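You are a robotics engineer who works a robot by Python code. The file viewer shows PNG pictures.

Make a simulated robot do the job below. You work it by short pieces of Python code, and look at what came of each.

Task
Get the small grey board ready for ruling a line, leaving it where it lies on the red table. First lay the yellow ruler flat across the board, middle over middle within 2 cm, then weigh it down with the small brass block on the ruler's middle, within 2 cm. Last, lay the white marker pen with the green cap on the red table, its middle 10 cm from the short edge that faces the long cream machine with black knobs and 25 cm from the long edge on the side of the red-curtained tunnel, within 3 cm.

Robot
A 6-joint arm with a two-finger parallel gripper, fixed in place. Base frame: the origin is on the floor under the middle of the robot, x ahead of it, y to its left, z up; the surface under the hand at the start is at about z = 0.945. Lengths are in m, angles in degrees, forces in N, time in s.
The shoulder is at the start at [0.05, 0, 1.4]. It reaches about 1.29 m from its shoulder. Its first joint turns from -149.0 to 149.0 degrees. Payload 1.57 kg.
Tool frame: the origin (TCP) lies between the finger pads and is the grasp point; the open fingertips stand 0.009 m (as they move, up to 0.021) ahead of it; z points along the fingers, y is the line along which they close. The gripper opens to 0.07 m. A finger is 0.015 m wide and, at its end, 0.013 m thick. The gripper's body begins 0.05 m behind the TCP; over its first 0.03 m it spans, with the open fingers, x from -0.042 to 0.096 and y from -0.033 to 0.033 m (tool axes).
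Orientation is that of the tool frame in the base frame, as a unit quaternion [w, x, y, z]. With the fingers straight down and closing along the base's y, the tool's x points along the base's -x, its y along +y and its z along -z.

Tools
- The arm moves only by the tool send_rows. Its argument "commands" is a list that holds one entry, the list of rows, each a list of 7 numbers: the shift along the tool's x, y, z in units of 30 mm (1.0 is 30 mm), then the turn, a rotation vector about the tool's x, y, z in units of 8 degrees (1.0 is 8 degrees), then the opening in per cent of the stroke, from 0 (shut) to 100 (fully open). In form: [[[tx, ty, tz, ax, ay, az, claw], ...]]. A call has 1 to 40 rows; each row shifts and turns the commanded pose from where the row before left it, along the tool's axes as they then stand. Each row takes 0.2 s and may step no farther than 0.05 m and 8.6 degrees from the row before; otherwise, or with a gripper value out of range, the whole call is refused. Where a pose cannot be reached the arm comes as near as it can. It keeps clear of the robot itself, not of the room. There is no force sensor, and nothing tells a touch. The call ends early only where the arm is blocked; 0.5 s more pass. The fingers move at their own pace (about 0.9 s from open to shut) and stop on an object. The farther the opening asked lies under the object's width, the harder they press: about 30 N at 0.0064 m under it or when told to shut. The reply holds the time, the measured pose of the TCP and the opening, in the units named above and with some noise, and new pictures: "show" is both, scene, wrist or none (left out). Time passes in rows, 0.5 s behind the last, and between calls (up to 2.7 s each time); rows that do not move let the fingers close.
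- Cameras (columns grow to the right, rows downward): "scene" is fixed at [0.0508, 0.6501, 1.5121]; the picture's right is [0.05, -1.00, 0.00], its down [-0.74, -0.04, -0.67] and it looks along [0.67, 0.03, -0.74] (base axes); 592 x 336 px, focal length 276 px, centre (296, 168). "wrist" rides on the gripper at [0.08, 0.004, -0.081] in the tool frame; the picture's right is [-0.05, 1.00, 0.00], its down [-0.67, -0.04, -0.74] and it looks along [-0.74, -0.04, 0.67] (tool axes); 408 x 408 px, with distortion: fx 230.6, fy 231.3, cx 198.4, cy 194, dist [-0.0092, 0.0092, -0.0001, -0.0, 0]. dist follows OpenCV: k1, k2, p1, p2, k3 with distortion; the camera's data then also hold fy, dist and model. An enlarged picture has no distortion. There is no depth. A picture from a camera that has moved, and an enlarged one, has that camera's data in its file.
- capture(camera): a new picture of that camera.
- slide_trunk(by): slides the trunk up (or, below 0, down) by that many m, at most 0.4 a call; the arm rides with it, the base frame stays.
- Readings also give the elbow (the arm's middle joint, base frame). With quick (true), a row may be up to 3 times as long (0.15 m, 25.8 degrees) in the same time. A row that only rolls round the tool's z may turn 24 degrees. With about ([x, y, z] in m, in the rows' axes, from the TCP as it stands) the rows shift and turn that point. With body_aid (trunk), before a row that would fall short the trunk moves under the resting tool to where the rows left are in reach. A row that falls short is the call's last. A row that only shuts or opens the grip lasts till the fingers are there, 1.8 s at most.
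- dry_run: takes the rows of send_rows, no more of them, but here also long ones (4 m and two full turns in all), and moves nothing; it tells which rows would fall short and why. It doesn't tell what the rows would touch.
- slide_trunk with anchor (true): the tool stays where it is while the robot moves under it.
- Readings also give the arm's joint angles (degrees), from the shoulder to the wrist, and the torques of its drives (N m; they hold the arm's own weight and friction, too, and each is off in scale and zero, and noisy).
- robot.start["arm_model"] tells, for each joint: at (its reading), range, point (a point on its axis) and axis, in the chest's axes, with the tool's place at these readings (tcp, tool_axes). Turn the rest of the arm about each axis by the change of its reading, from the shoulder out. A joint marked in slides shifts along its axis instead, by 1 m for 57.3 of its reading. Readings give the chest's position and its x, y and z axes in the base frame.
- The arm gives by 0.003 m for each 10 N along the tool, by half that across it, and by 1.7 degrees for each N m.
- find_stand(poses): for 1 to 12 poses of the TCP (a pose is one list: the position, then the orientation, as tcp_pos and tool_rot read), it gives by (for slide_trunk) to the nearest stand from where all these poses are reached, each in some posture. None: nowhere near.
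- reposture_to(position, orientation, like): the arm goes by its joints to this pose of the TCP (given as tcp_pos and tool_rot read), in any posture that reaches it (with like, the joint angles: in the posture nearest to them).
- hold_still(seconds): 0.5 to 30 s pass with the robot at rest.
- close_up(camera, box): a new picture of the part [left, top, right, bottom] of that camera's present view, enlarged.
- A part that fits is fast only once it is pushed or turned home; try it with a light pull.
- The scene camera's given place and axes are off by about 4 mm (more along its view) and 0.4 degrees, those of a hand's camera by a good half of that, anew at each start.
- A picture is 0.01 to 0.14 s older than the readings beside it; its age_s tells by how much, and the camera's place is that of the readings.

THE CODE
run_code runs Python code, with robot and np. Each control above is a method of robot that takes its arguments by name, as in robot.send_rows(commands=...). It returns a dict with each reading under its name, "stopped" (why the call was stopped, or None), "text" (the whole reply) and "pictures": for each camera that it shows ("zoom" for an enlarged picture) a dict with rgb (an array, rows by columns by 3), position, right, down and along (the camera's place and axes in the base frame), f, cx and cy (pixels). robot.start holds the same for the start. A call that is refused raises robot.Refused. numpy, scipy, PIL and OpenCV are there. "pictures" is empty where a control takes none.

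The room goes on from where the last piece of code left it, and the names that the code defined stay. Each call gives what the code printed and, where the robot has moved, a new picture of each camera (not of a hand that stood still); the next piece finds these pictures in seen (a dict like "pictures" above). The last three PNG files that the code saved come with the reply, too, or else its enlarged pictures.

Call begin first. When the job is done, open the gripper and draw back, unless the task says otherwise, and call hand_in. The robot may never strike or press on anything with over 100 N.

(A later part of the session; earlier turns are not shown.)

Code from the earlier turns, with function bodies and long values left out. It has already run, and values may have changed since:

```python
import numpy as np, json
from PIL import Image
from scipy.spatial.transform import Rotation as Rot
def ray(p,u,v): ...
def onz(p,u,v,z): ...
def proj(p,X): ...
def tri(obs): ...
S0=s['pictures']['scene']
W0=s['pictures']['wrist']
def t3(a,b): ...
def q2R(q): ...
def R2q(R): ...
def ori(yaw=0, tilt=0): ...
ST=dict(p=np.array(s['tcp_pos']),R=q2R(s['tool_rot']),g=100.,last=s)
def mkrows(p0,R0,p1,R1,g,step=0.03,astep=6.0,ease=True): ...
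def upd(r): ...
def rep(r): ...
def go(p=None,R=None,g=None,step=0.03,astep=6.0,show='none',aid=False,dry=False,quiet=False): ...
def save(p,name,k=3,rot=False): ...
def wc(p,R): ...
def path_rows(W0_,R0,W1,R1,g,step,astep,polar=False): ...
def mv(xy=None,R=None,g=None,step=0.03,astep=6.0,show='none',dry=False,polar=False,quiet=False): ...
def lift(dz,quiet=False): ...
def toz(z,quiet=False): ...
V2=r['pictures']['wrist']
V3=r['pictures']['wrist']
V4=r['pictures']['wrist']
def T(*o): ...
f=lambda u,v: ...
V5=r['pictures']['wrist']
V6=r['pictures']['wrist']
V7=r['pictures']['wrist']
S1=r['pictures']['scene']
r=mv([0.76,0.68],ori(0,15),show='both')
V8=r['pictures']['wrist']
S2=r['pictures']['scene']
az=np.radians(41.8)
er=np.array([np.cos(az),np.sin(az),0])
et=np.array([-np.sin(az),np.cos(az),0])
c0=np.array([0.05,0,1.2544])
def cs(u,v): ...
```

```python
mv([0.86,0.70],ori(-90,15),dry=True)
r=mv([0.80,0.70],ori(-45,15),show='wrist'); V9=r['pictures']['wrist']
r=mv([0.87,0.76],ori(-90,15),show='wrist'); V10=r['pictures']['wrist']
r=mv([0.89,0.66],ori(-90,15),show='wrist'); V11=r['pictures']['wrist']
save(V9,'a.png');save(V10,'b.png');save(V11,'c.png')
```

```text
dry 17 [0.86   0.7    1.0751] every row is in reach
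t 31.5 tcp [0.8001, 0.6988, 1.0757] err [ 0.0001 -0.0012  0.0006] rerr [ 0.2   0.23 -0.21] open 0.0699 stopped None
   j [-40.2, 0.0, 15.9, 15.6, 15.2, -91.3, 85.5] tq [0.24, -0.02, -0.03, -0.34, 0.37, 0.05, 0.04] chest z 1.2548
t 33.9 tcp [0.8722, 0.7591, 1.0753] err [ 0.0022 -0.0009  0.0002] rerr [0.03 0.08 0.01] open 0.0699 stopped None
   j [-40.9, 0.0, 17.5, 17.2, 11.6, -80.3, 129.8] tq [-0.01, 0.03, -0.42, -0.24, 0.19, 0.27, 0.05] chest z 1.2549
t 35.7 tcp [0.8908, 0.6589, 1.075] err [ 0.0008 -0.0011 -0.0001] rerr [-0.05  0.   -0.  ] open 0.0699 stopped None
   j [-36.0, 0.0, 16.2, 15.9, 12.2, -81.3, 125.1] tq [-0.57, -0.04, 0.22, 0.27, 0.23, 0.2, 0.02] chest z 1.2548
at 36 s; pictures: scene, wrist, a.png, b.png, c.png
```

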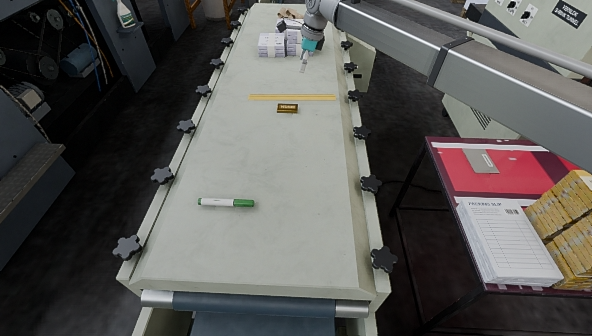

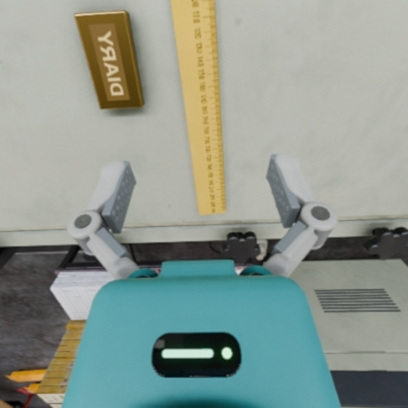

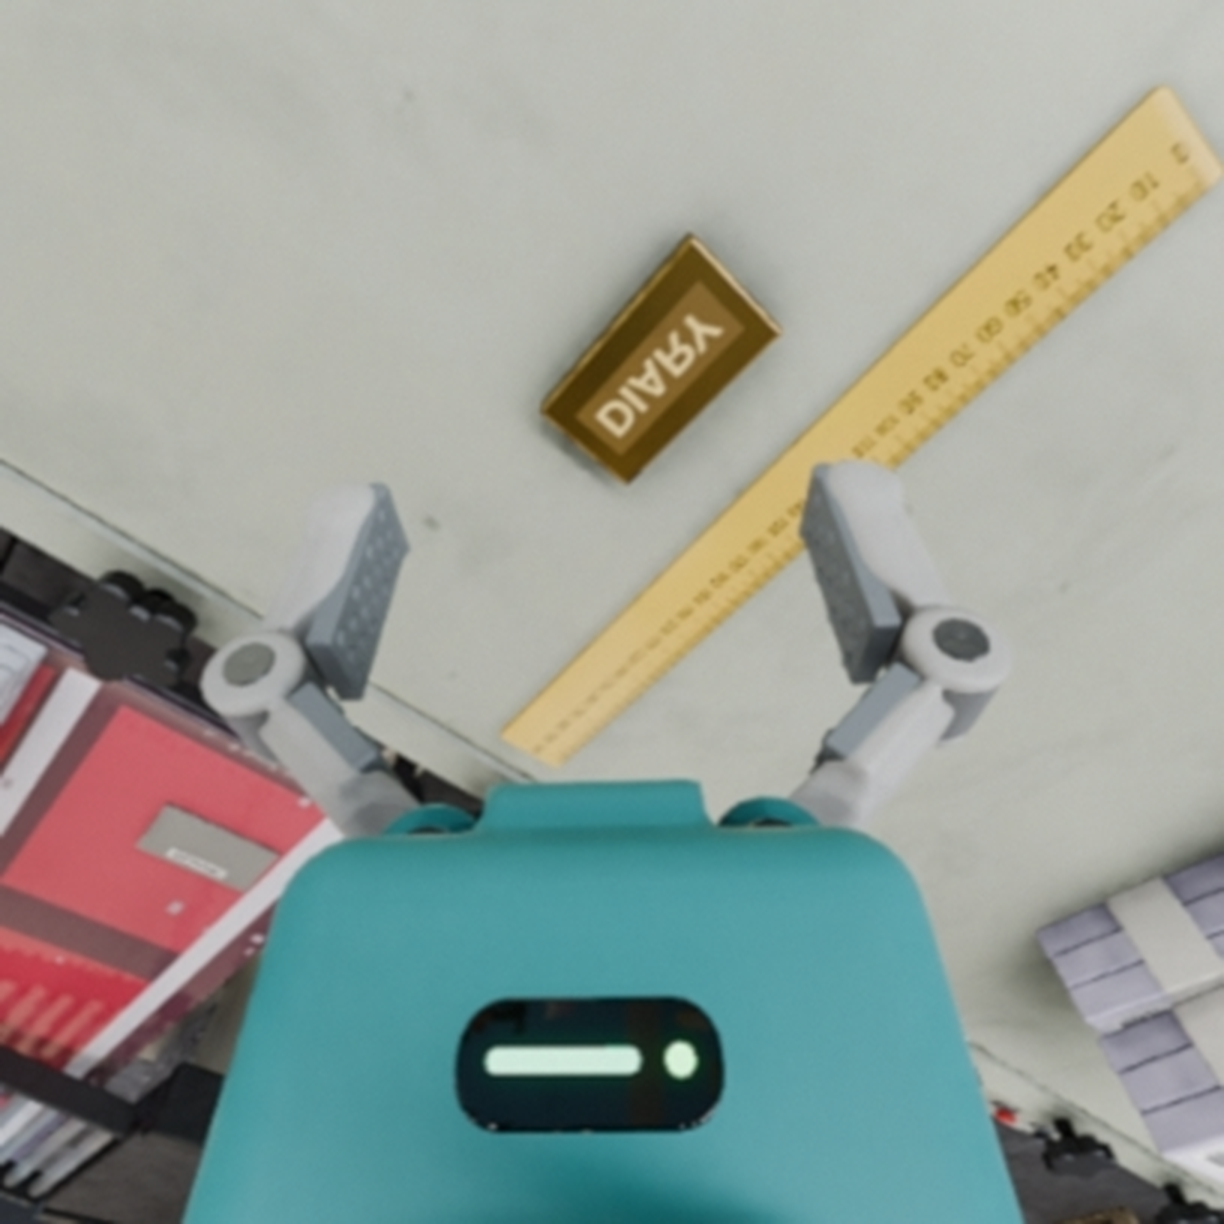

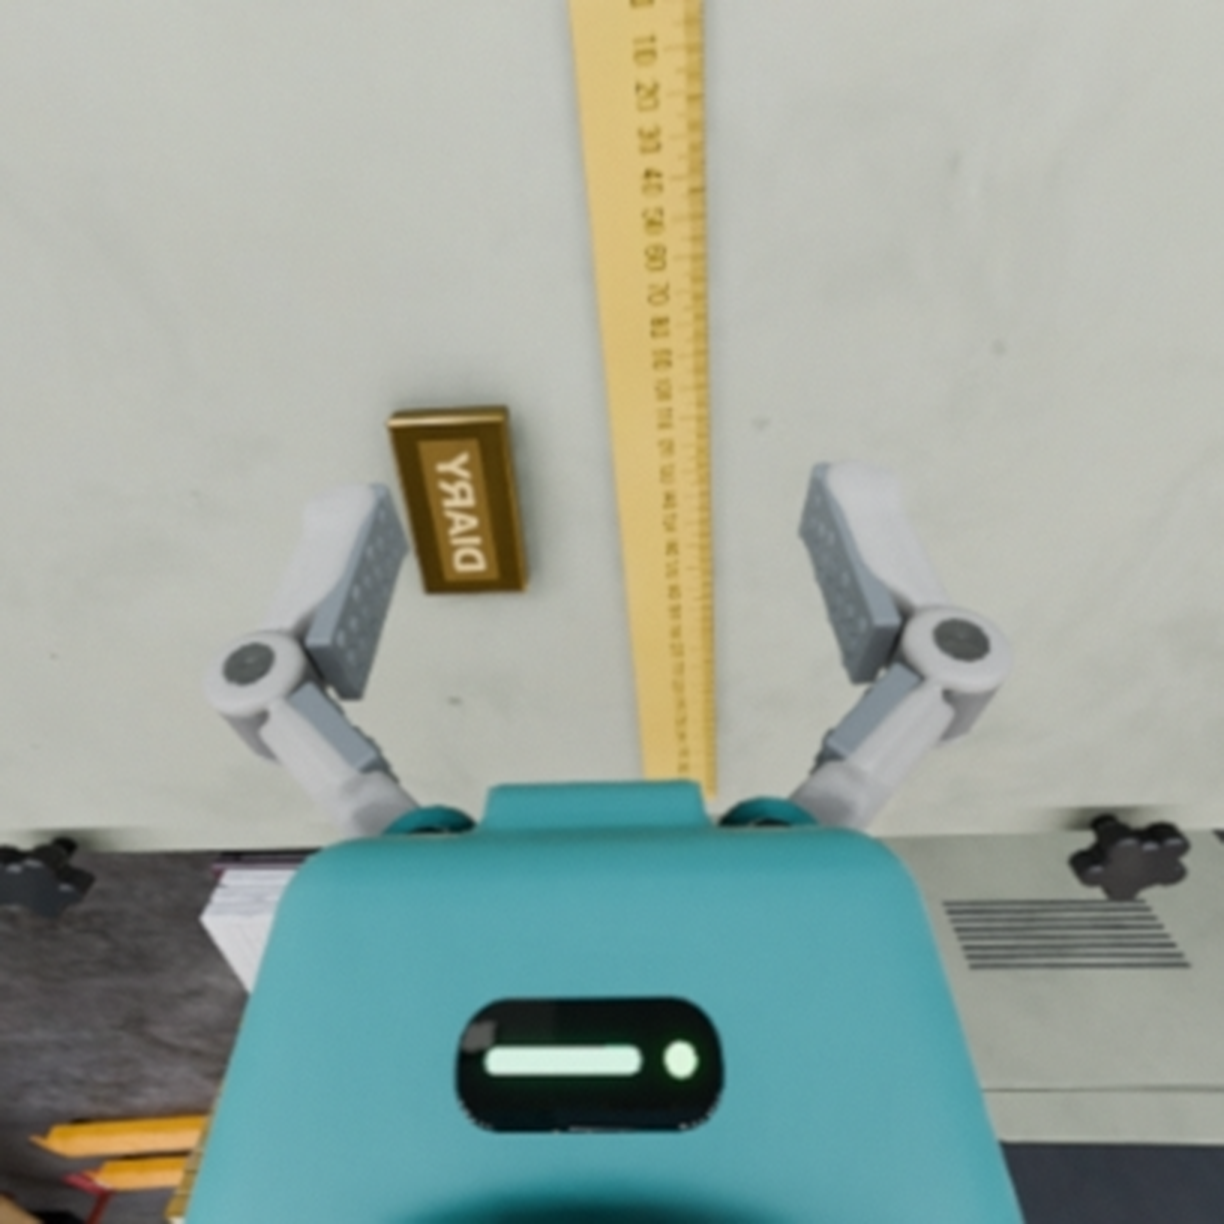

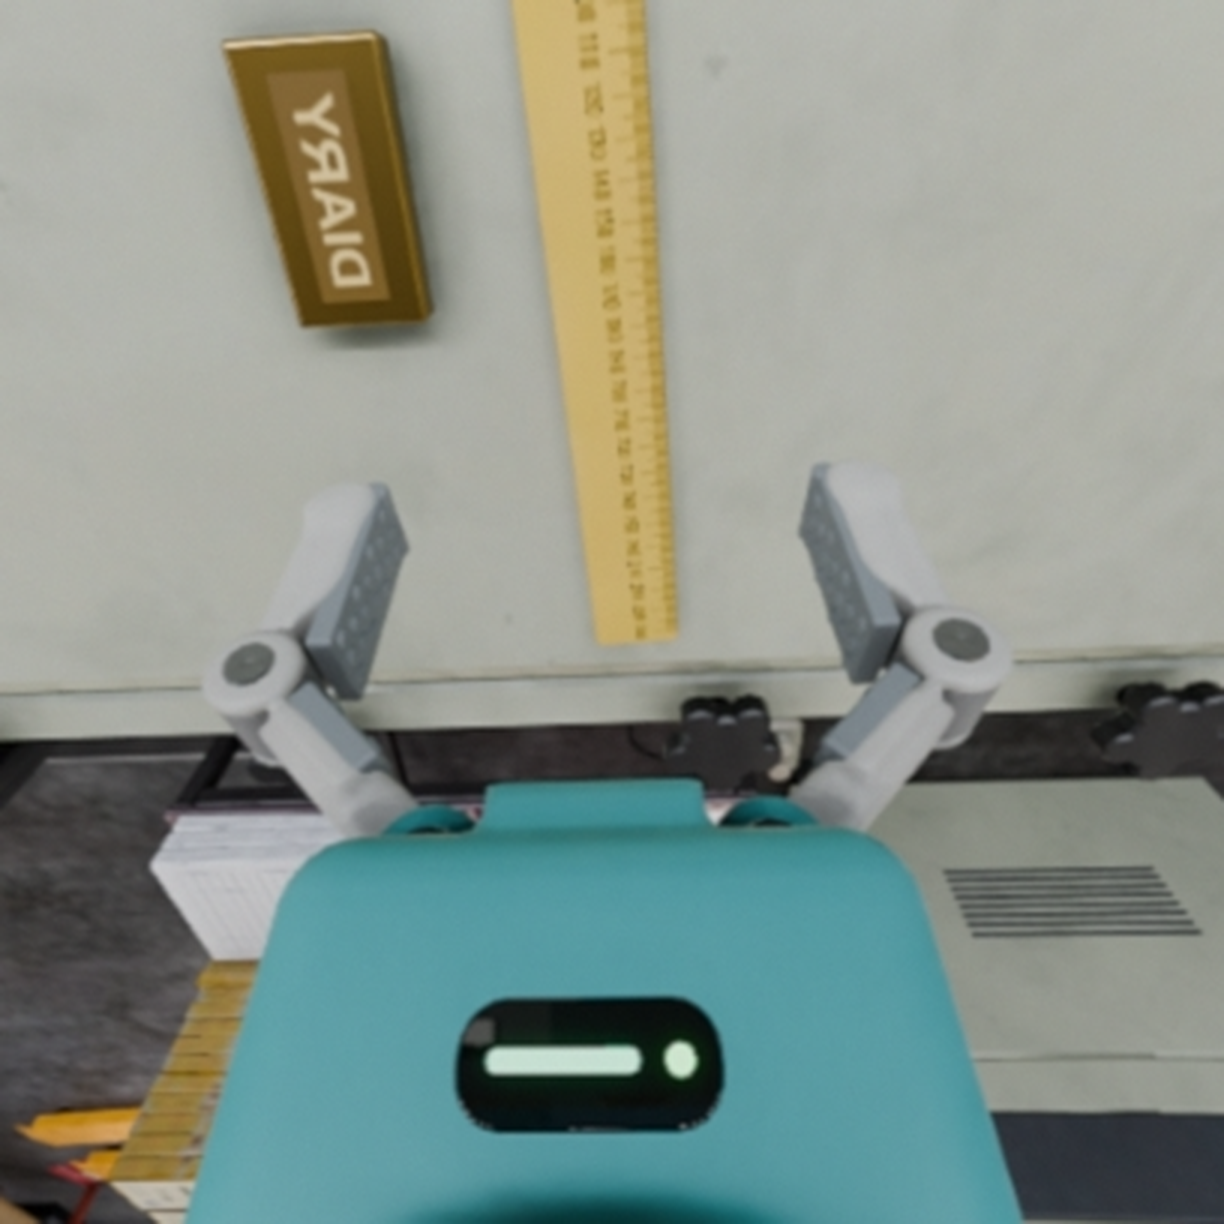

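```python
from scipy.optimize import least_squares
OBS={
'spotA':[(V7,600,609),(V8,405,459),(W0,720,597),(V9,431,522),(V10,454,701)],
'spotB':[(V8,733,711),(V10,760,424),(V11,714,66)],
'spotC':[(V8,709,181),(V9,408,96)],
'spotD':[(V9,1064,587),(V10,998,347)],
'spotE':[(V9,453,675),(V11,508,619)],
'blk_nl':[(V8,586,466),(V9,543,411),(V10,425,593),(V11,302,326)],
'blk_fl':[(V7,703,668),(V8,592,563),(V9,627,483),(V10,523,590),(V11,426,320)],
'blk_fr':[(V7,807,665),(V8,779,557),(V9,778,331),(V10,503,418),(V11,378,36)],
'blk_nr':[(V8,788,457),(V9,692,238),(V10,389,423),(V11,224,46)],
'rul_nl':[(V7,508,718),(V9,500,736),(V11,598,645)],
'rul_fl':[(V7,515,756),(V9,559,768),(V11,679,639)],
'rul_nr':[(V8,1046,595),(V9,1162,84)],
'corner':[f(577,751),(V2,657,684),(V4,656,540),(W0,287,567),(V5,650,774),(V6,778,772),(V7,181,676)],
'redc':[f(616,1048),(V2,618,410),(V3,879,398),(V4,612,198),(V5,615,544),(V6,767,539),(V7,51,416)],
'redc2':[f(1089,1018),(V2,211,430),(V3,457,416),(V4,151,226),(V5,239,559)],
'b1':[f(728,926),(V2,515,511),(V3,757,500),(V4,497,323),(V5,519,628),(V6,662,623),(V9,166,801)],
'b2':[f(832,917),(V2,420,517),(V3,659,506),(V4,389,332),(V5,433,634),(V6,572,628),(V9,137,845)],
'b3':[f(795,796),(V2,442,632),(V3,665,624),(V4,417,477),(V5,452,733),(V6,583,729),(V9,242,891)],
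'b4':[f(705,801),(V2,530,629),(V3,756,620),(V4,516,471),(V5,533,731),(V6,667,727),(V9,279,853)],
'mark':[f(877,1101),(V2,400,367),(V3,663,353),(V4,363,143)],
'mark2':[(V3,572,586),(V4,312,433),(V6,496,696),(V9,174,908)],
'mark3':[f(612,828),(V2,621,605),(V4,615,442),(V5,616,708),(V6,752,704),(V7,119,601),(V9,304,801)],
}
for k,o in OBS.items(): print(k,*T(*o))
CAL=np.zeros(6)
def cor(p,c=None):
    c=CAL if c is None else c
    M=np.array([p['right'],p['down'],p['along']]).T
    M2=M@Rot.from_rotvec(c[:3]).as_matrix()
    q=dict(p); q['right'],q['down'],q['along']=M2.T; q['position']=p['position']+M@c[3:]
    return q
def BA(OBS):
    names=list(OBS); X0=np.array([T(*OBS[k])[0] for k in names])
    def res(x):
        c=x[:6]; X=x[6:].reshape(-1,3); out=[]
        for k,P in zip(names,X):
            for p,u,v in OBS[k]: out+=list((proj(cor(p,c),P)-[u/3,v/3])/0.7)
        out+=list(c[:3]/np.radians(0.3))+list(c[3:]/0.0025)
        return np.array(out)
    sol=least_squares(res,np.concatenate([np.zeros(6),X0.ravel()]),loss='soft_l1',x_scale=0.001)
    print('cal',np.degrees(sol.x[:3]),sol.x[3:6],'rms',np.sqrt(np.mean(sol.fun**2))*0.7)
    return sol.x[:6],dict(zip(names,sol.x[6:].reshape(-1,3)))
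CAL,PT=BA(OBS)
for k,v in PT.items(): print(k,v)
```

```text
spotA [0.7968 0.6073 0.945 ] [0.0004, 0.0008, 0.0017, 0.0008, 0.0009]
spotB [0.9237 0.7286 0.9445] [0.0007, 0.0006, 0.001]
spotC [0.718  0.7111 0.9485] [0.0001, 0.0001]
spotD [0.9979 0.7505 0.9435] [0.0003, 0.0003]
spotE [0.8472 0.5484 0.9426] [0.0004, 0.0004]
blk_nl [0.7991 0.6708 0.955 ] [0.0009, 0.0001, 0.0007, 0.0012]
blk_fl [0.837  0.6713 0.9559] [0.0017, 0.0003, 0.0008, 0.0007, 0.0021]
blk_fr [0.8373 0.7388 0.955 ] [0.0012, 0.0011, 0.0013, 0.0004, 0.0017]
blk_nr [0.7989 0.7384 0.9548] [0.001, 0.0005, 0.0001, 0.0008]
rul_nl [0.8829 0.538  0.9471] [0.0019, 0.0005, 0.0017]
rul_fl [0.9165 0.54   0.9475] [0.0012, 0.0006, 0.0015]
rul_nr [0.8644 0.8457 0.948 ] [0.0005, 0.0005]
corner [1.0373 0.0876 0.6605] [0.0019, 0.0012, 0.0015, 0.0031, 0.0016, 0.0019, 0.0026]
redc [0.7241 0.0553 0.6537] [0.002, 0.0024, 0.0012, 0.0028, 0.0011, 0.0007, 0.0037]
redc2 [ 0.7232 -0.3505  0.6605] [0.0019, 0.0012, 0.0023, 0.0012, 0.001]
b1 [ 0.8181 -0.0554  0.6626] [0.0025, 0.0005, 0.0016, 0.0024, 0.0008, 0.0015, 0.0008]
b2 [ 0.822  -0.1553  0.6618] [0.0023, 0.0005, 0.0014, 0.0026, 0.002, 0.0024, 0.0023]
b3 [ 0.9581 -0.1509  0.6651] [0.0018, 0.0008, 0.0004, 0.001, 0.0018, 0.0013, 0.0007]
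b4 [ 0.9568 -0.0511  0.6655] [0.0019, 0.0006, 0.0007, 0.0021, 0.0027, 0.0002, 0.0022]
mark [ 0.6721 -0.1504  0.6619] [0.0021, 0.0006, 0.0014, 0.0009]
mark2 [ 0.9099 -0.251   0.6602] [0.0004, 0.0019, 0.0013, 0.0018]
mark3 [0.9333 0.0498 0.6594] [0.0011, 0.0005, 0.0016, 0.0012, 0.0014, 0.0027, 0.0012]
cal [ 0.1031 -0.2068 -0.0212] [ 0.0007  0.0009 -0.0044] rms 0.3925748459246259
spotA [0.796  0.6067 0.9469]
spotB [0.9244 0.7299 0.9456]
spotC [0.716 0.712 0.949]
spotD [0.9994 0.7517 0.9441]
spotE [0.8464 0.5483 0.9442]
blk_nl [0.7981 0.6714 0.9564]
blk_fl [0.8366 0.6714 0.9566]
blk_fr [0.837  0.74   0.9563]
blk_nr [0.798  0.74   0.9565]
rul_nl [0.8832 0.536  0.9474]
rul_fl [0.9173 0.5381 0.9475]
rul_nr [0.8656 0.8489 0.9471]
corner [1.0349 0.0856 0.663 ]
redc [0.7212 0.0536 0.6578]
redc2 [ 0.7201 -0.3526  0.6644]
b1 [ 0.8154 -0.0571  0.666 ]
b2 [ 0.8193 -0.1572  0.6651]
b3 [ 0.9557 -0.153   0.6679]
b4 [ 0.9544 -0.0531  0.6681]
mark [ 0.6692 -0.1517  0.666 ]
mark2 [ 0.9072 -0.2528  0.6637]
mark3 [0.9306 0.048  0.6626]
at 36 s; pictures: none, as the robot has not moved
```

```python
rc=np.array([0.8914,0.6934]); ryaw=3.2; rd=np.array([-np.sin(np.radians(ryaw)),np.cos(np.radians(ryaw))])
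gp=rc-0.065*rd; print(gp)
mv(gp,ori(0,0),astep=8,quiet=True)
r=mv(gp,ori(90+ryaw,0),astep=8,show='wrist'); V12=r['pictures']['wrist']
def grip(g,show='none',n=2):
    kw={} if show=='none' else dict(show=show)
    r=upd(robot.send_rows(commands=[[[0,0,0,0,0,0,float(g)]]*n],**kw)); ST['g']=g; rep(r); return r
ims=[];FV=[]
for g in (100,46,68):
    r=grip(g,'wrist'); FV.append((r['opening'],r['pictures']['wrist'],r))
    ims.append(r['pictures']['wrist']['rgb'][120:290,60:350])
Image.fromarray(np.vstack(ims)).resize((290*3,170*9),Image.LANCZOS).save('a.png')
save(FV[-1][1],'b.png')
```

```text
[0.895  0.6285]
t 42.2 tcp [0.8946, 0.6269, 1.0692] err [-0.0004 -0.0016  0.0004] rerr [-0.17  0.32 -0.12] open 0.0699 stopped None
   j [-36.5, 0.0, 16.5, 16.3, 0.1, -90.3, -56.4] tq [0.21, -0.01, -0.13, -0.12, 0.0, 0.04, 0.04] chest z 1.2549
t 42.7 tcp [0.8947, 0.627, 1.0692] err [-0.0003 -0.0015  0.0004] rerr [-0.09  0.4  -0.45] open 0.0699 stopped None
   j [-36.5, 0.0, 16.5, 16.3, 0.1, -90.3, -56.3] tq [-0.04, -0.02, 0.07, -0.03, -0.01, -0.02, 0.04] chest z 1.2548
t 43.9 tcp [0.8949, 0.627, 1.0692] err [-0.0001 -0.0015  0.0004] rerr [-0.09  0.4  -0.45] open 0.0317 stopped None
   j [-36.5, 0.0, 16.6, 16.3, 0.1, -90.3, -56.3] tq [0.0, -0.02, 0.02, -0.22, -0.02, -0.02, 0.0] chest z 1.2548
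t 44.9 tcp [0.895, 0.6271, 1.0692] err [-0.     -0.0014  0.0004] rerr [-0.09  0.4  -0.45] open 0.0479 stopped None
   j [-36.5, 0.0, 16.6, 16.4, 0.1, -90.3, -56.3] tq [-0.13, -0.02, 0.01, 0.23, -0.02, -0.02, 0.01] chest z 1.2548
at 45 s; pictures: scene, wrist, a.png, b.png
```

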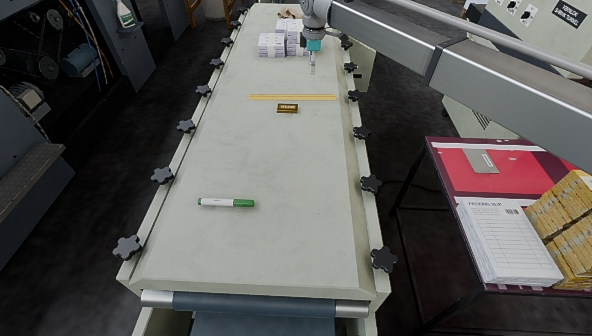

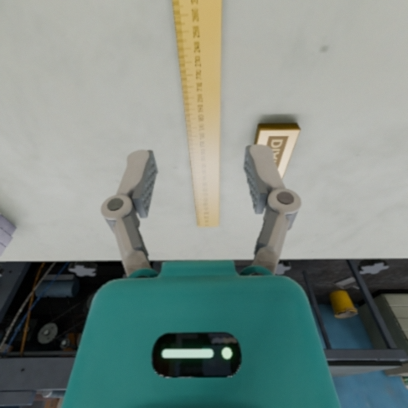

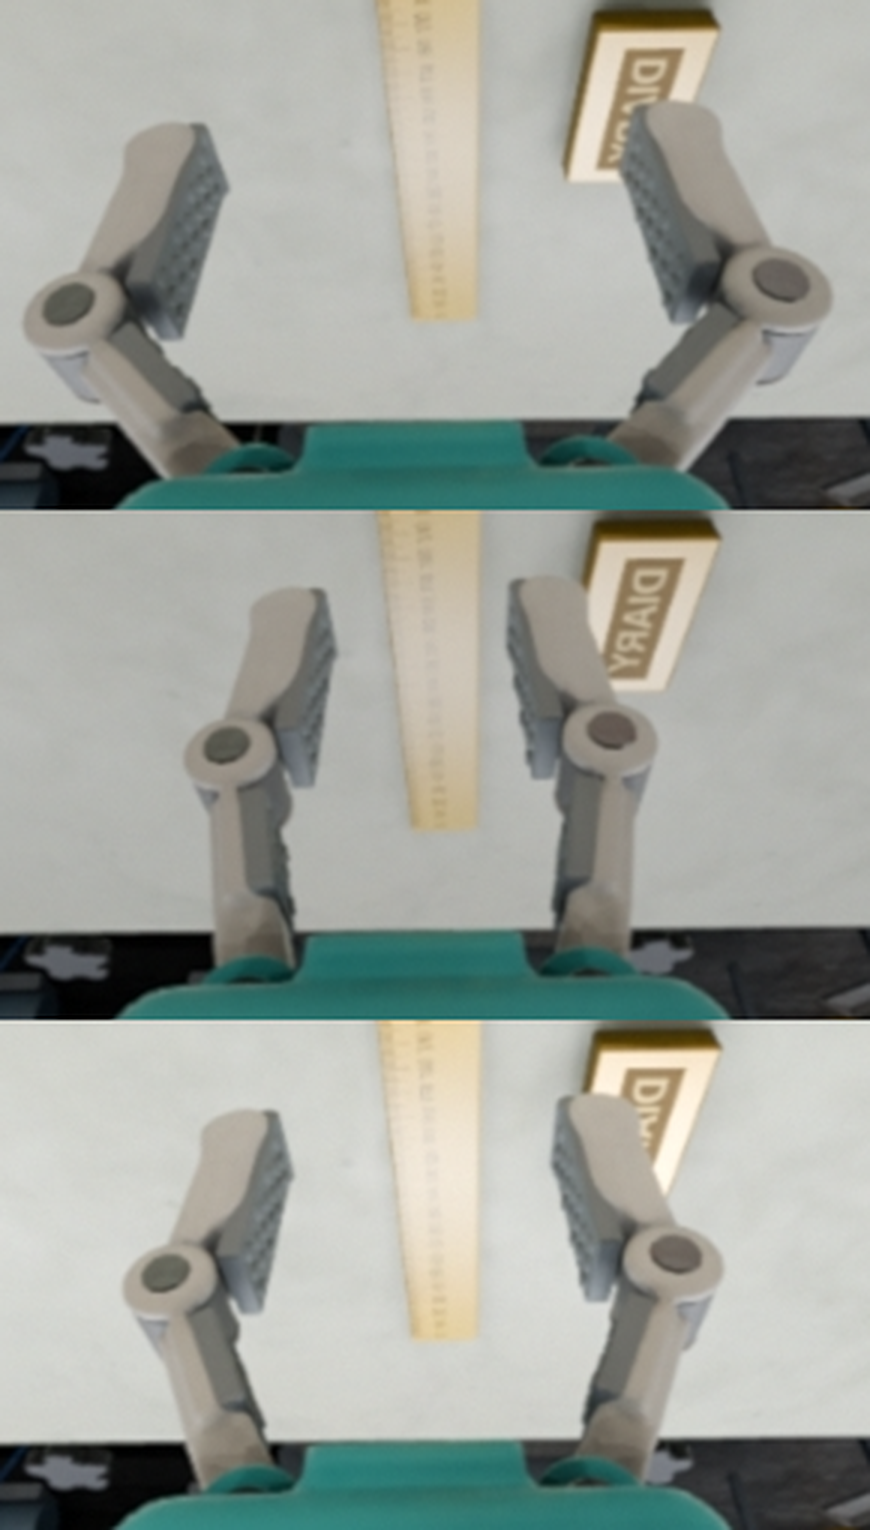

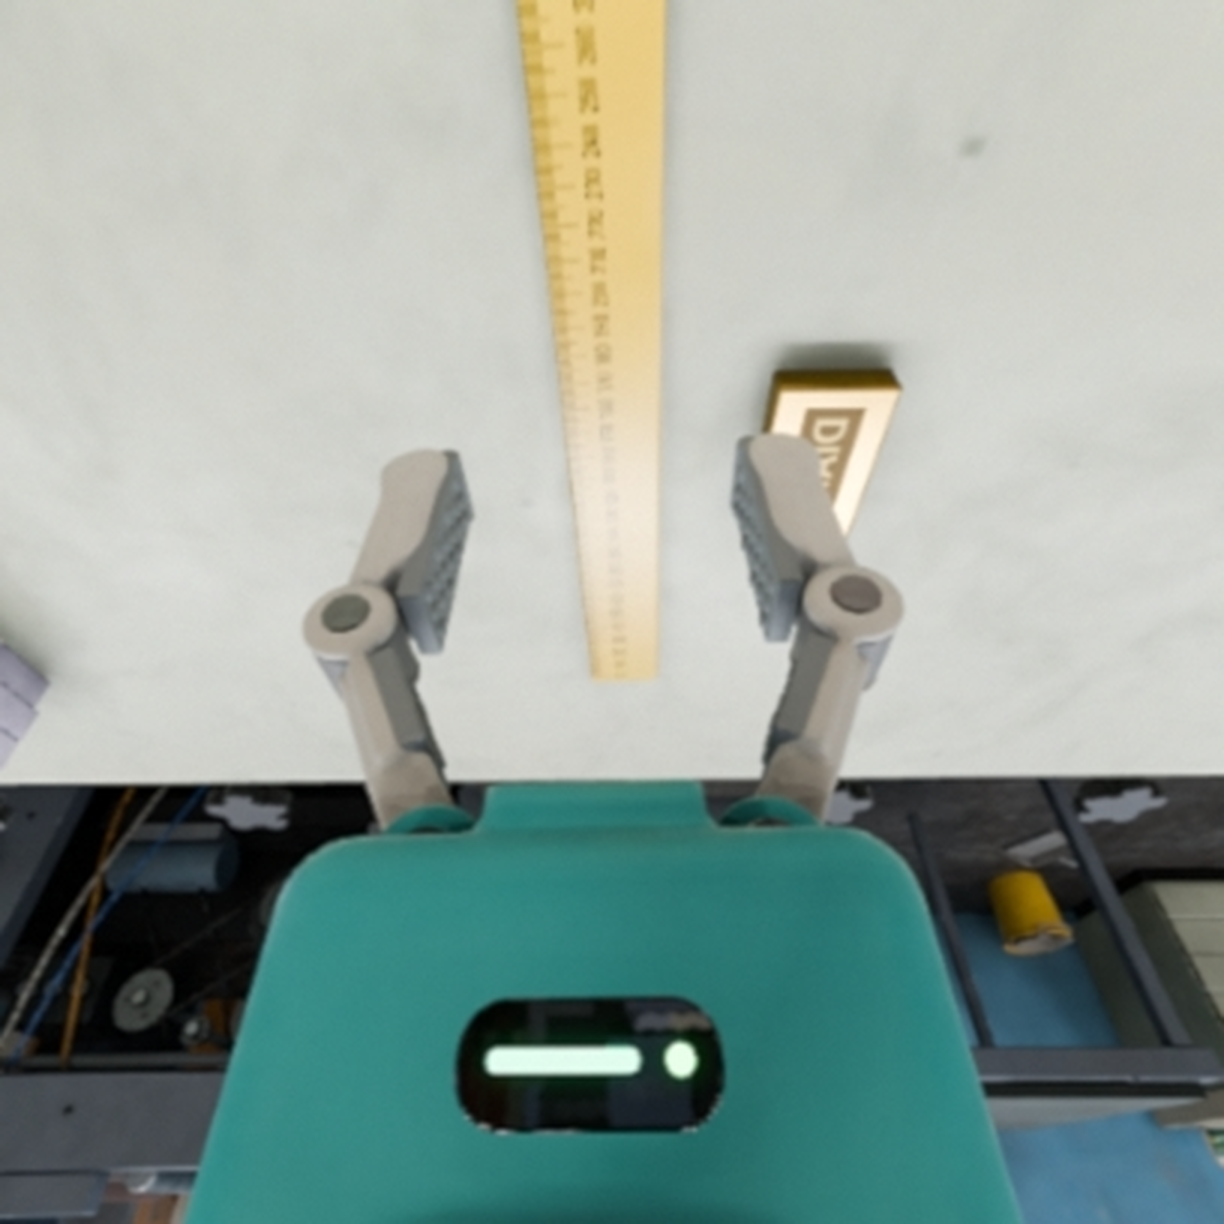

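```python
def tooltip(p,r,u,v,x):
    o,d=ray(p,u,v); R=q2R(r['tool_rot']); o=R.inv().apply(o-r['tcp_pos']); d=R.inv().apply(d)
    return o+d*(x-o[0])/d[0]
V13=FV[-1][1]
OBS['spotA'].append((V13,972,147)); OBS['spotB'].append((V13,526,502))
OBS['blk_nl'].append((V13,901,388)); OBS['blk_fl'].append((V13,777,389))
OBS['rul_nr'].append((V13,658,679)); OBS['rul_fr']=[(V13,592,682),(V9,1226,178)]
CAL,PT=BA(OBS)
for k,v in PT.items(): print(k,v)
for i,(a,b,c,d) in enumerate([((205,125),(229,187),(638,105),(621,168)),((325,589),(337,652),(513,580),(506,642)),((277,1111),(294,1174),(561,1097),(552,1160))]):
    op,p,r=FV[i]
    for pp in (p,cor(p)):
        print(op,[tooltip(pp,r,60+u/3,120+(v-510*i)/3,x) for (u,v),x in zip((a,b,c,d),(0.0075,-0.0075,0.0075,-0.0075))])
for i,(a,b) in enumerate([((69,304),(781,279)),((227,745),(612,730)),((165,1273),(676,1253))]):
    op,p,r=FV[i]; print(op,[tooltip(cor(p),r,60+u/3,120+(v-510*i)/3,0.009) for u,v in (a,b)])
```

```text
cal [ 0.1247 -0.2781 -0.0614] [ 0.0007  0.0006 -0.0023] rms 0.40240676985574153
spotA [0.7963 0.6059 0.9447]
spotB [0.9239 0.7291 0.9437]
spotC [0.7166 0.7114 0.9489]
spotD [0.9988 0.751  0.9424]
spotE [0.8462 0.5483 0.9433]
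blk_nl [0.798  0.6709 0.9555]
blk_fl [0.8369 0.6709 0.9552]
blk_fr [0.8369 0.7393 0.955 ]
blk_nr [0.798  0.7392 0.9556]
rul_nl [0.8828 0.5359 0.9463]
rul_fl [0.9168 0.538  0.9464]
rul_nr [0.8647 0.8469 0.9472]
corner [1.035  0.0845 0.6615]
redc [0.7216 0.0524 0.6561]
redc2 [ 0.7205 -0.3533  0.6635]
b1 [ 0.8155 -0.0581  0.6646]
b2 [ 0.8194 -0.1581  0.6638]
b3 [ 0.9557 -0.1539  0.6664]
b4 [ 0.9544 -0.0541  0.6666]
mark [ 0.6696 -0.1526  0.665 ]
mark2 [ 0.9072 -0.2538  0.6623]
mark3 [0.9307 0.0469 0.661 ]
rul_fr [0.8989 0.8487 0.9478]
0.0699 [array([ 0.0075, -0.0346,  0.0073]), array([-0.0075, -0.0346,  0.008 ]), array([0.0075, 0.0351, 0.0081]), array([-0.0075,  0.0352,  0.0093])]
0.0699 [array([ 0.0075, -0.0352,  0.0073]), array([-0.0075, -0.0351,  0.0078]), array([0.0075, 0.036 , 0.0082]), array([-0.0075,  0.0359,  0.0092])]
0.0317 [array([ 0.0075, -0.0159,  0.0183]), array([-0.0075, -0.016 ,  0.0191]), array([0.0075, 0.0163, 0.0187]), array([-0.0075,  0.0159,  0.0201])]
0.0317 [array([ 0.0075, -0.0162,  0.0187]), array([-0.0075, -0.0162,  0.0191]), array([0.0075, 0.0167, 0.019 ]), array([-0.0075,  0.0162,  0.0201])]
0.0479 [array([ 0.0075, -0.0239,  0.0155]), array([-0.0075, -0.0238,  0.0162]), array([0.0075, 0.0241, 0.0162]), array([-0.0075,  0.0242,  0.0174])]
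0.0479 [array([ 0.0075, -0.0243,  0.0158]), array([-0.0075, -0.0242,  0.0161]), array([0.0075, 0.0247, 0.0165]), array([-0.0075,  0.0246,  0.0174])]
0.0699 [array([ 0.009 , -0.0448, -0.0295]), array([ 0.009 ,  0.0457, -0.0286])]
0.0317 [array([ 0.009 , -0.0262, -0.0185]), array([ 0.009 ,  0.0268, -0.0179])]
0.0479 [array([ 0.009 , -0.0342, -0.0214]), array([ 0.009 ,  0.0348, -0.0206])]
at 45 s; pictures: none, as the robot has not moved
```

```python
rc=np.mean([PT[k] for k in ('rul_nl','rul_fl','rul_nr','rul_fr')],axis=0)[:2]; print(rc)
gp=rc-0.065*rd; print(gp)
mv(gp)
toz(1.0)
toz(0.975)
r=robot.capture(camera='wrist'); V14=r['pictures']['wrist']; save(V14,'a.png')
r=robot.close_up(camera='scene',box=[270,60,350,115])
```

```text
[0.8908 0.6924]
[0.8944 0.6275]
t 45.4 tcp [0.8958, 0.6269, 1.0679] err [ 0.0014 -0.0006 -0.0009] rerr [-0.09  0.4  -0.45] open 0.0479 stopped None
   j [-36.5, 0.0, 16.5, 16.3, 0.1, -90.3, -56.3] tq [0.2, 0.01, 0.01, 0.36, 0.0, 0.0, -0.03] chest z 1.2548
t 46.8 tcp [0.8954, 0.6261, 0.9993] err [ 0.001  -0.0014 -0.0007] rerr [-0.09  0.4  -0.45] open 0.0479 stopped None
   j [-36.5, 0.0, 16.5, 16.3, 0.1, -90.3, -56.3] tq [-0.04, -0.03, 0.11, -0.13, -0.01, -0.01, 0.0] chest z 1.1877
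t 47.6 tcp [0.8952, 0.6273, 0.974] err [ 0.0008 -0.0002 -0.001 ] rerr [-0.09  0.4  -0.45] open 0.0479 stopped None
   j [-36.5, 0.0, 16.5, 16.3, 0.1, -90.3, -56.3] tq [-0.14, -0.01, 0.12, 0.18, -0.04, -0.03, 0.0] chest z 1.161
at 48 s; pictures: scene, wrist, a.png
```

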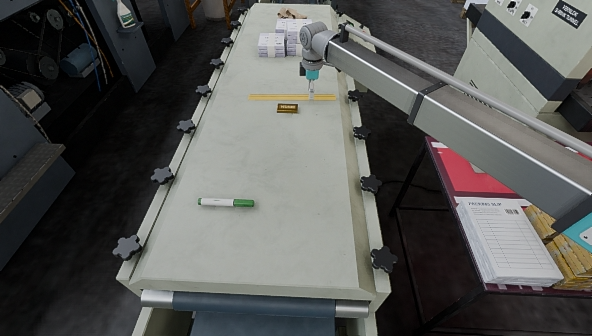

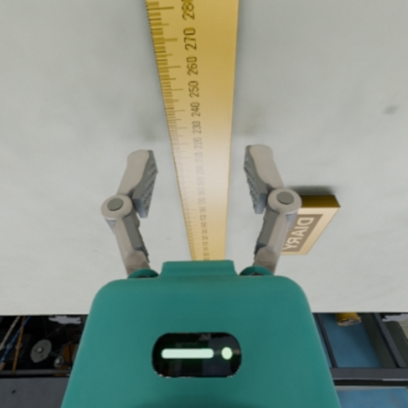

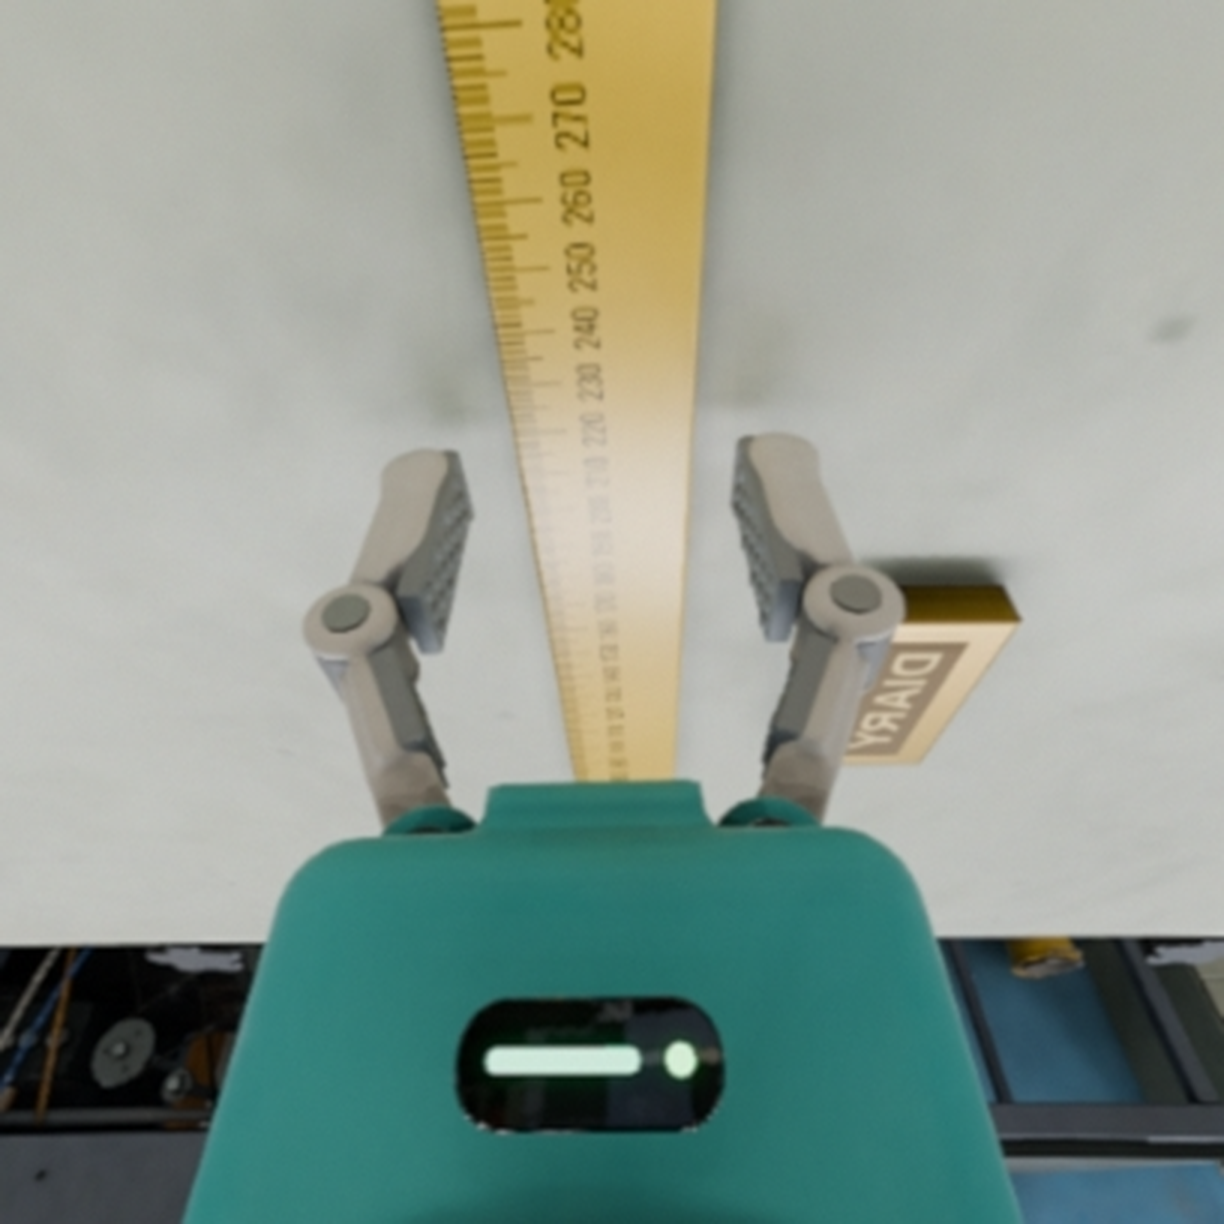

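```python
r=ST['last']; R=q2R(r['tool_rot'])
for u,v in [(437,2),(500,365),(576,778),(717,2),(697,365),(675,778)]:
    X=onz(cor(V14),u/3,v/3,0.947); print(X,R.inv().apply(X-r['tcp_pos']))
print(tri([(cor(p),u/3,v/3) for p,u,v in OBS['spotA']+[(V14,1172,329)]]))
print(tri([(cor(p),u/3,v/3) for p,u,v in OBS['blk_nl']+[(V14,1021,620)]]))
print(onz(cor(V14),1004/3,586/3,0.9445))
S3=seen['scene']; save(S3,'b.png')
az=np.radians(36.5); er=np.array([np.cos(az),np.sin(az),0]); et=np.array([-np.sin(az),np.cos(az),0]); c0=np.array([0.05,0,1.161]); S2=S3
for n,uv in dict(h1=(553*3,226*3),h2=(591*3,200*3),h3=(565*3,235*3),h4=(591*3,252*3)).items(): print(n,cs(*uv))
```

```text
[0.9141 0.5605 0.947 ] [ 0.0676 -0.0159  0.027 ]
[0.9117 0.6096 0.947 ] [ 0.0184 -0.0158  0.0269]
[0.9026 0.7664 0.947 ] [-0.1386 -0.0142  0.0267]
[0.8798 0.5607 0.947 ] [0.0657 0.0184 0.0272]
[0.8772 0.6099 0.947 ] [0.0165 0.0186 0.0272]
[0.8686 0.7667 0.947 ] [-0.1405  0.0197  0.027 ]
(array([0.7961, 0.6058, 0.9445]), [0.0007, 0.0013, 0.0015, 0.0005, 0.0005, 0.0003, 0.0008])
(array([0.7978, 0.6708, 0.9556]), [0.0007, 0.0004, 0.0006, 0.0007, 0.0004, 0.0011])
[0.7959 0.6712 0.9445]
h1 [(0.045, -0.0471, 0.346), (0.035, -0.0555, 0.345), (0.025, -0.0638, 0.345), (-0.025, -0.1056, 0.34), (-0.035, -0.1139, 0.339), (-0.045, -0.1223, 0.339)]
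h2 [(0.045, 0.028, 0.344), (0.035, 0.0213, 0.343), (0.025, 0.0145, 0.342), (-0.025, -0.0194, 0.338), (-0.035, -0.0261, 0.337), (-0.045, -0.0329, 0.336)]
h3 [(0.045, -0.0484, 0.328), (0.035, -0.0568, 0.326), (0.025, -0.0652, 0.325), (-0.025, -0.107, 0.319), (-0.035, -0.1154, 0.318), (-0.045, -0.1238, 0.316)]
h4 [(0.045, -0.0471, 0.292), (0.035, -0.0555, 0.29), (0.025, -0.0638, 0.288), (-0.025, -0.1056, 0.278), (-0.035, -0.1139, 0.276), (-0.045, -0.1223, 0.274)]
at 48 s; pictures: b.png
```

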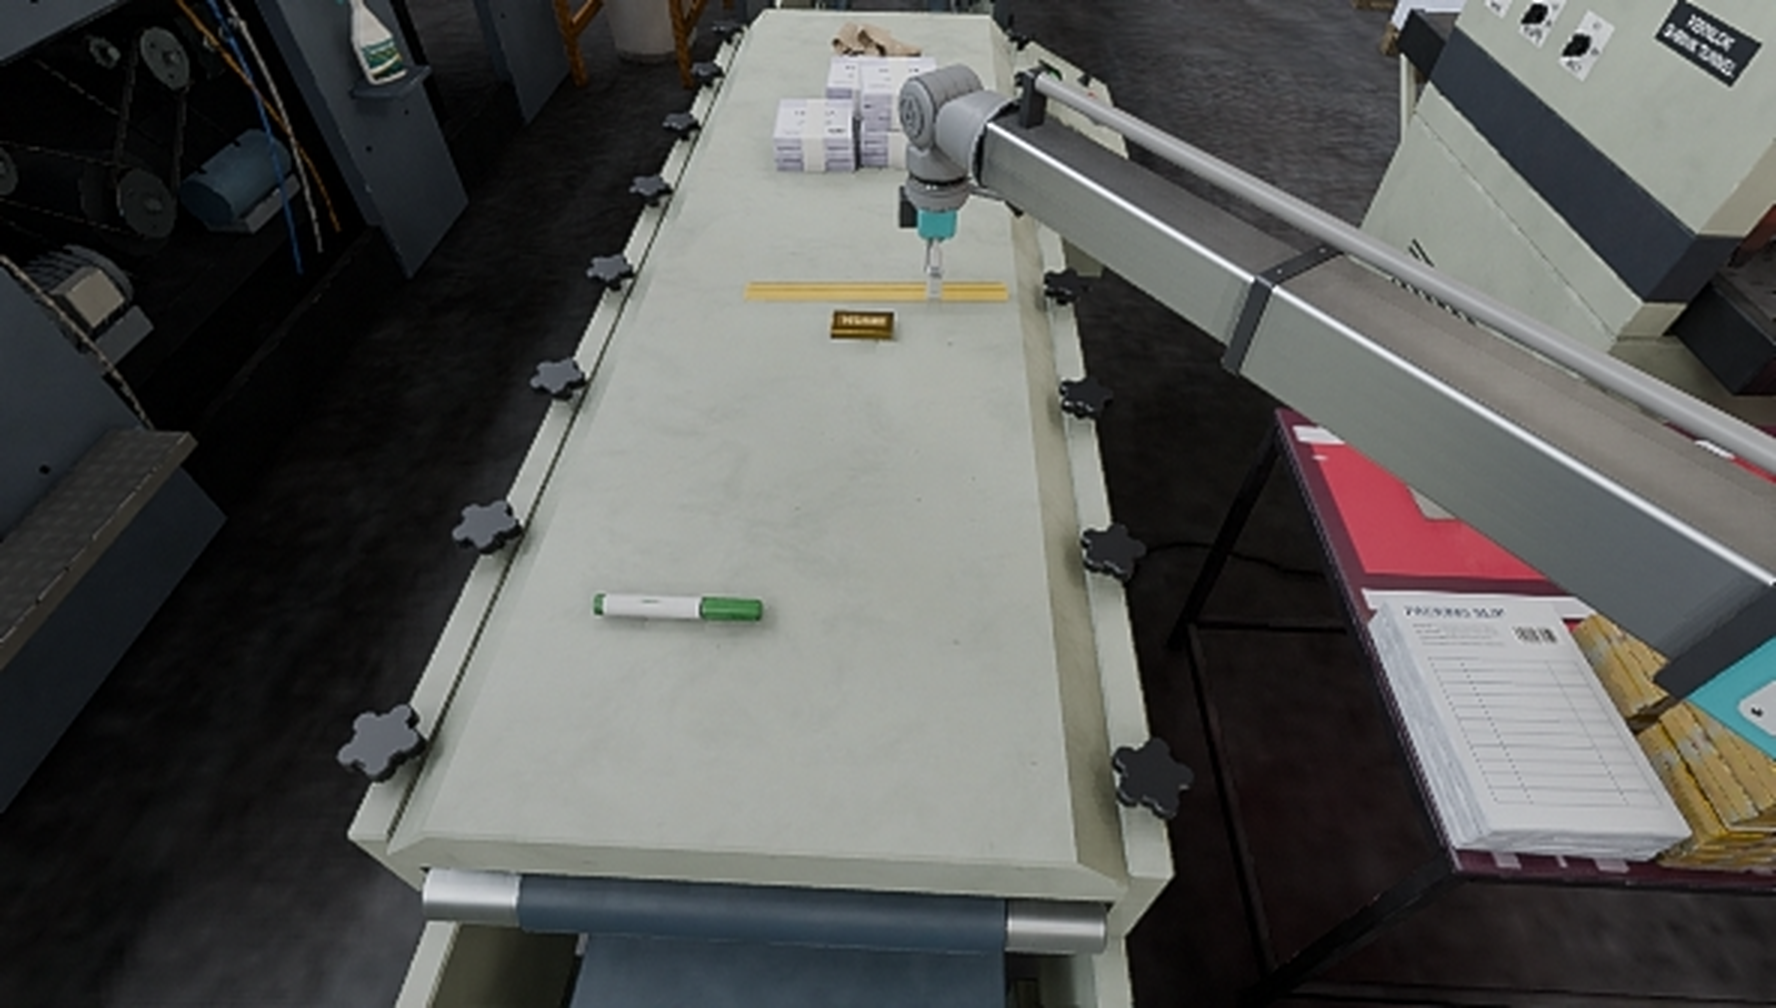

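```python
def avg(n=4):
    P=[];C=[]
    for i in range(n):
        r=upd(robot.hold_still(seconds=0.5)); P.append(r['tcp_pos']); C.append(r['chest position'][2])
    P=np.array(P); print('avg',P.mean(0),'sd',P.std(0),'chest',np.round(np.mean(C),4),'cmd',ST['p'],'open',r['opening']); return P.mean(0)
mv(ST['p'][:2]+[-0.001,0],g=61)
avg()
toz(0.9675); avg(3)
toz(0.9645); avg(3)
r=robot.capture(camera='wrist'); save(r['pictures']['wrist'],'a.png')
```

```text
t 48.1 tcp [0.8944, 0.6267, 0.9729] err [ 0.001  -0.0008 -0.0021] rerr [-0.09  0.4  -0.45] open 0.0429 stopped None
   j [-36.6, 0.0, 16.5, 16.3, 0.1, -90.3, -56.3] tq [-0.1, -0.01, 0.1, 0.1, 0.0, 0.0, -0.01] chest z 1.1618
avg [0.8944 0.6267 0.9729] sd [0. 0. 0.] chest 1.1618 cmd [0.8934 0.6275 0.975 ] open 0.0429
t 50.8 tcp [0.8936, 0.6259, 0.966] err [ 0.0002 -0.0016 -0.0015] rerr [-0.09  0.4  -0.45] open 0.0429 stopped None
   j [-36.6, 0.0, 16.5, 16.3, 0.1, -90.3, -56.3] tq [0.2, -0.01, -0.32, -0.25, -0.02, -0.04, 0.0] chest z 1.1527
avg [0.8935 0.6258 0.9664] sd [0. 0. 0.] chest 1.1531 cmd [0.8934 0.6275 0.9675] open 0.0429
t 52.9 tcp [0.8959, 0.6262, 0.9646] err [ 0.0025 -0.0013  0.0001] rerr [-0.09  0.4  -0.45] open 0.0429 stopped None
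   j [-36.5, 0.0, 16.5, 16.3, 0.1, -90.3, -56.3] tq [0.08, -0.03, 0.1, 0.16, -0.03, -0.02, 0.0] chest z 1.1507
avg [0.8958 0.6261 0.9649] sd [0. 0. 0.] chest 1.1509 cmd [0.8934 0.6275 0.9645] open 0.0429
at 54 s; pictures: scene, wrist, a.png
```

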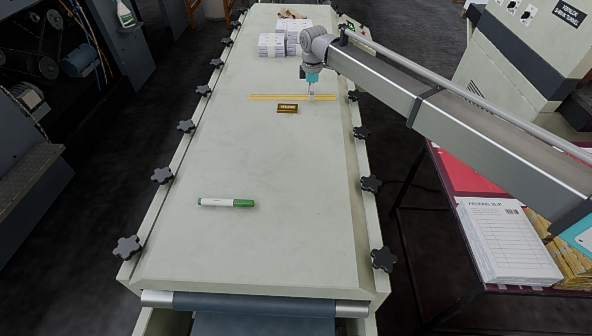

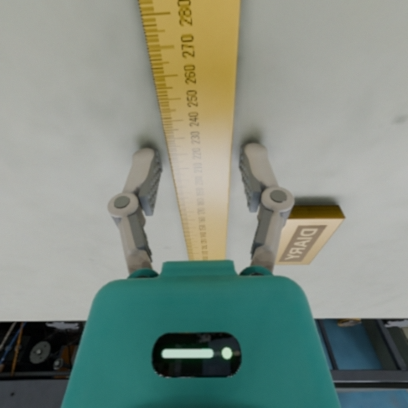

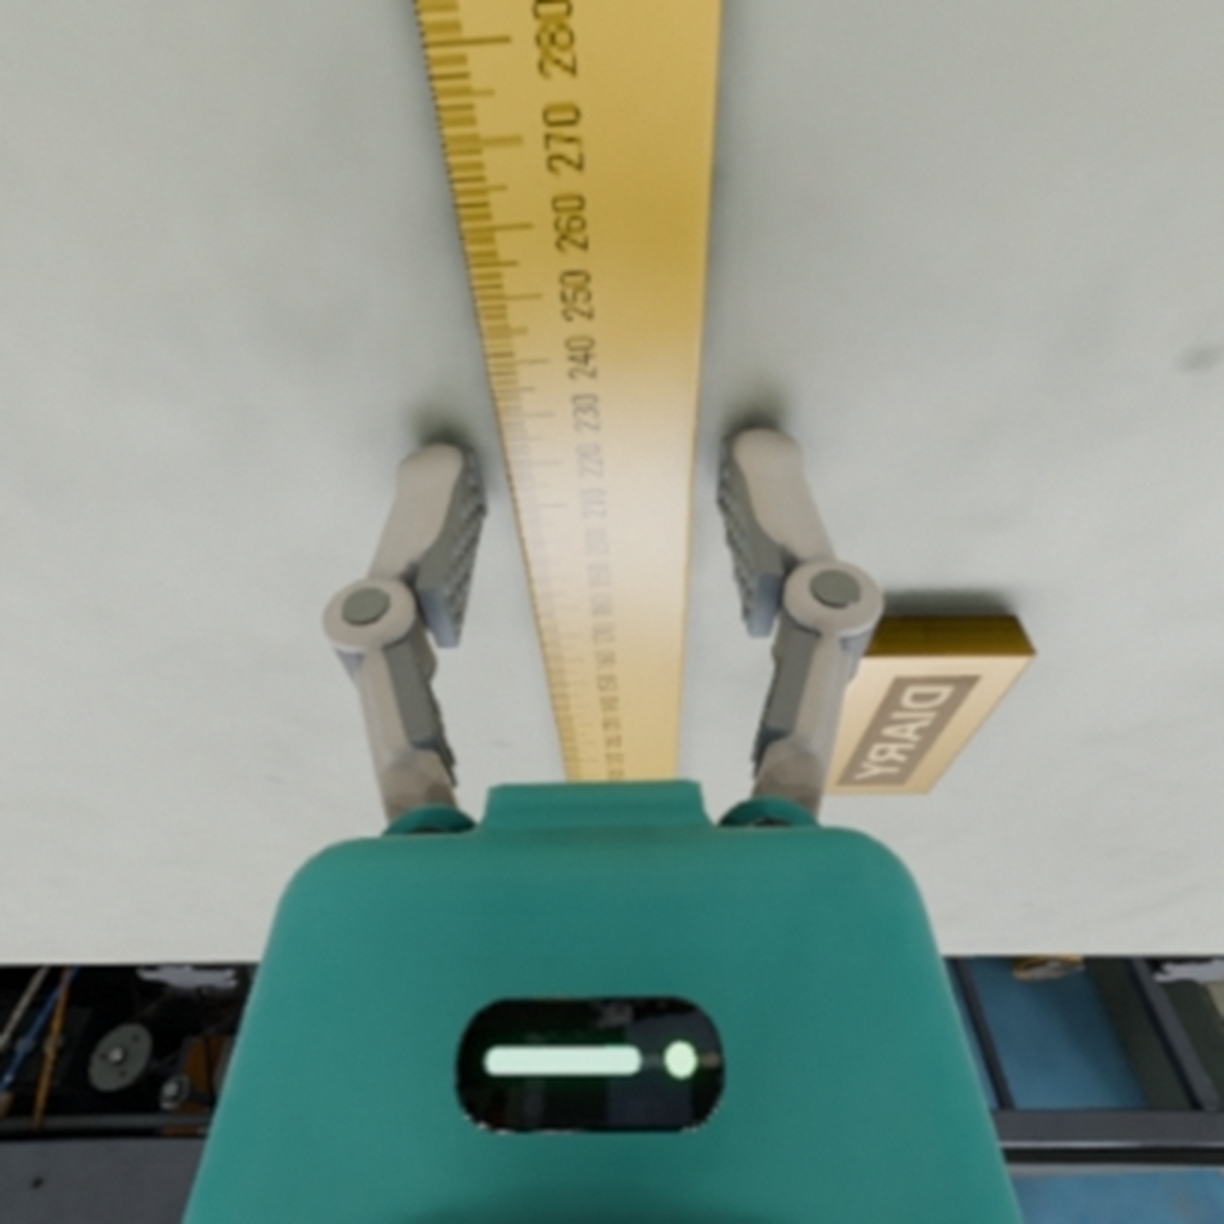

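```python
toz(0.9637)
r=grip(30,'wrist',n=3); A=r['pictures']['wrist']
toz(0.985)
r=robot.capture(camera='wrist'); B=r['pictures']['wrist']
save(A,'a.png',2);save(B,'b.png',2)
r=robot.close_up(camera='scene',box=[240,60,350,120]); save(r['pictures']['zoom'],'c.png',2)
```

```text
t 55.0 tcp [0.8941, 0.6266, 0.9623] err [ 0.0007 -0.0009 -0.0014] rerr [-0.09  0.4  -0.45] open 0.0429 stopped None
   j [-36.6, 0.0, 16.5, 16.3, 0.1, -90.3, -56.3] tq [-0.08, -0.03, -0.1, -0.02, -0.09, 0.09, 0.01] chest z 1.1488
t 56.1 tcp [0.8952, 0.626, 0.965] err [ 0.0018 -0.0015  0.0013] rerr [-0.08  0.08 -0.28] open 0.0337 stopped None
   j [-36.5, 0.0, 16.5, 16.3, 0.0, -90.1, -56.3] tq [-0.93, -0.02, -4.41, -3.8, 0.22, -0.88, -0.01] chest z 1.1501
t 57.1 tcp [0.8951, 0.6272, 0.984] err [ 0.0017 -0.0003 -0.001 ] rerr [-0.25  0.24 -0.45] open 0.0337 stopped None
   j [-36.6, 0.0, 16.5, 16.3, 0.0, -90.3, -56.3] tq [-0.1, -0.04, -0.05, -0.08, -0.06, 0.03, 0.0] chest z 1.1706
at 57 s; pictures: scene, wrist, a.png, b.png, c.png
```

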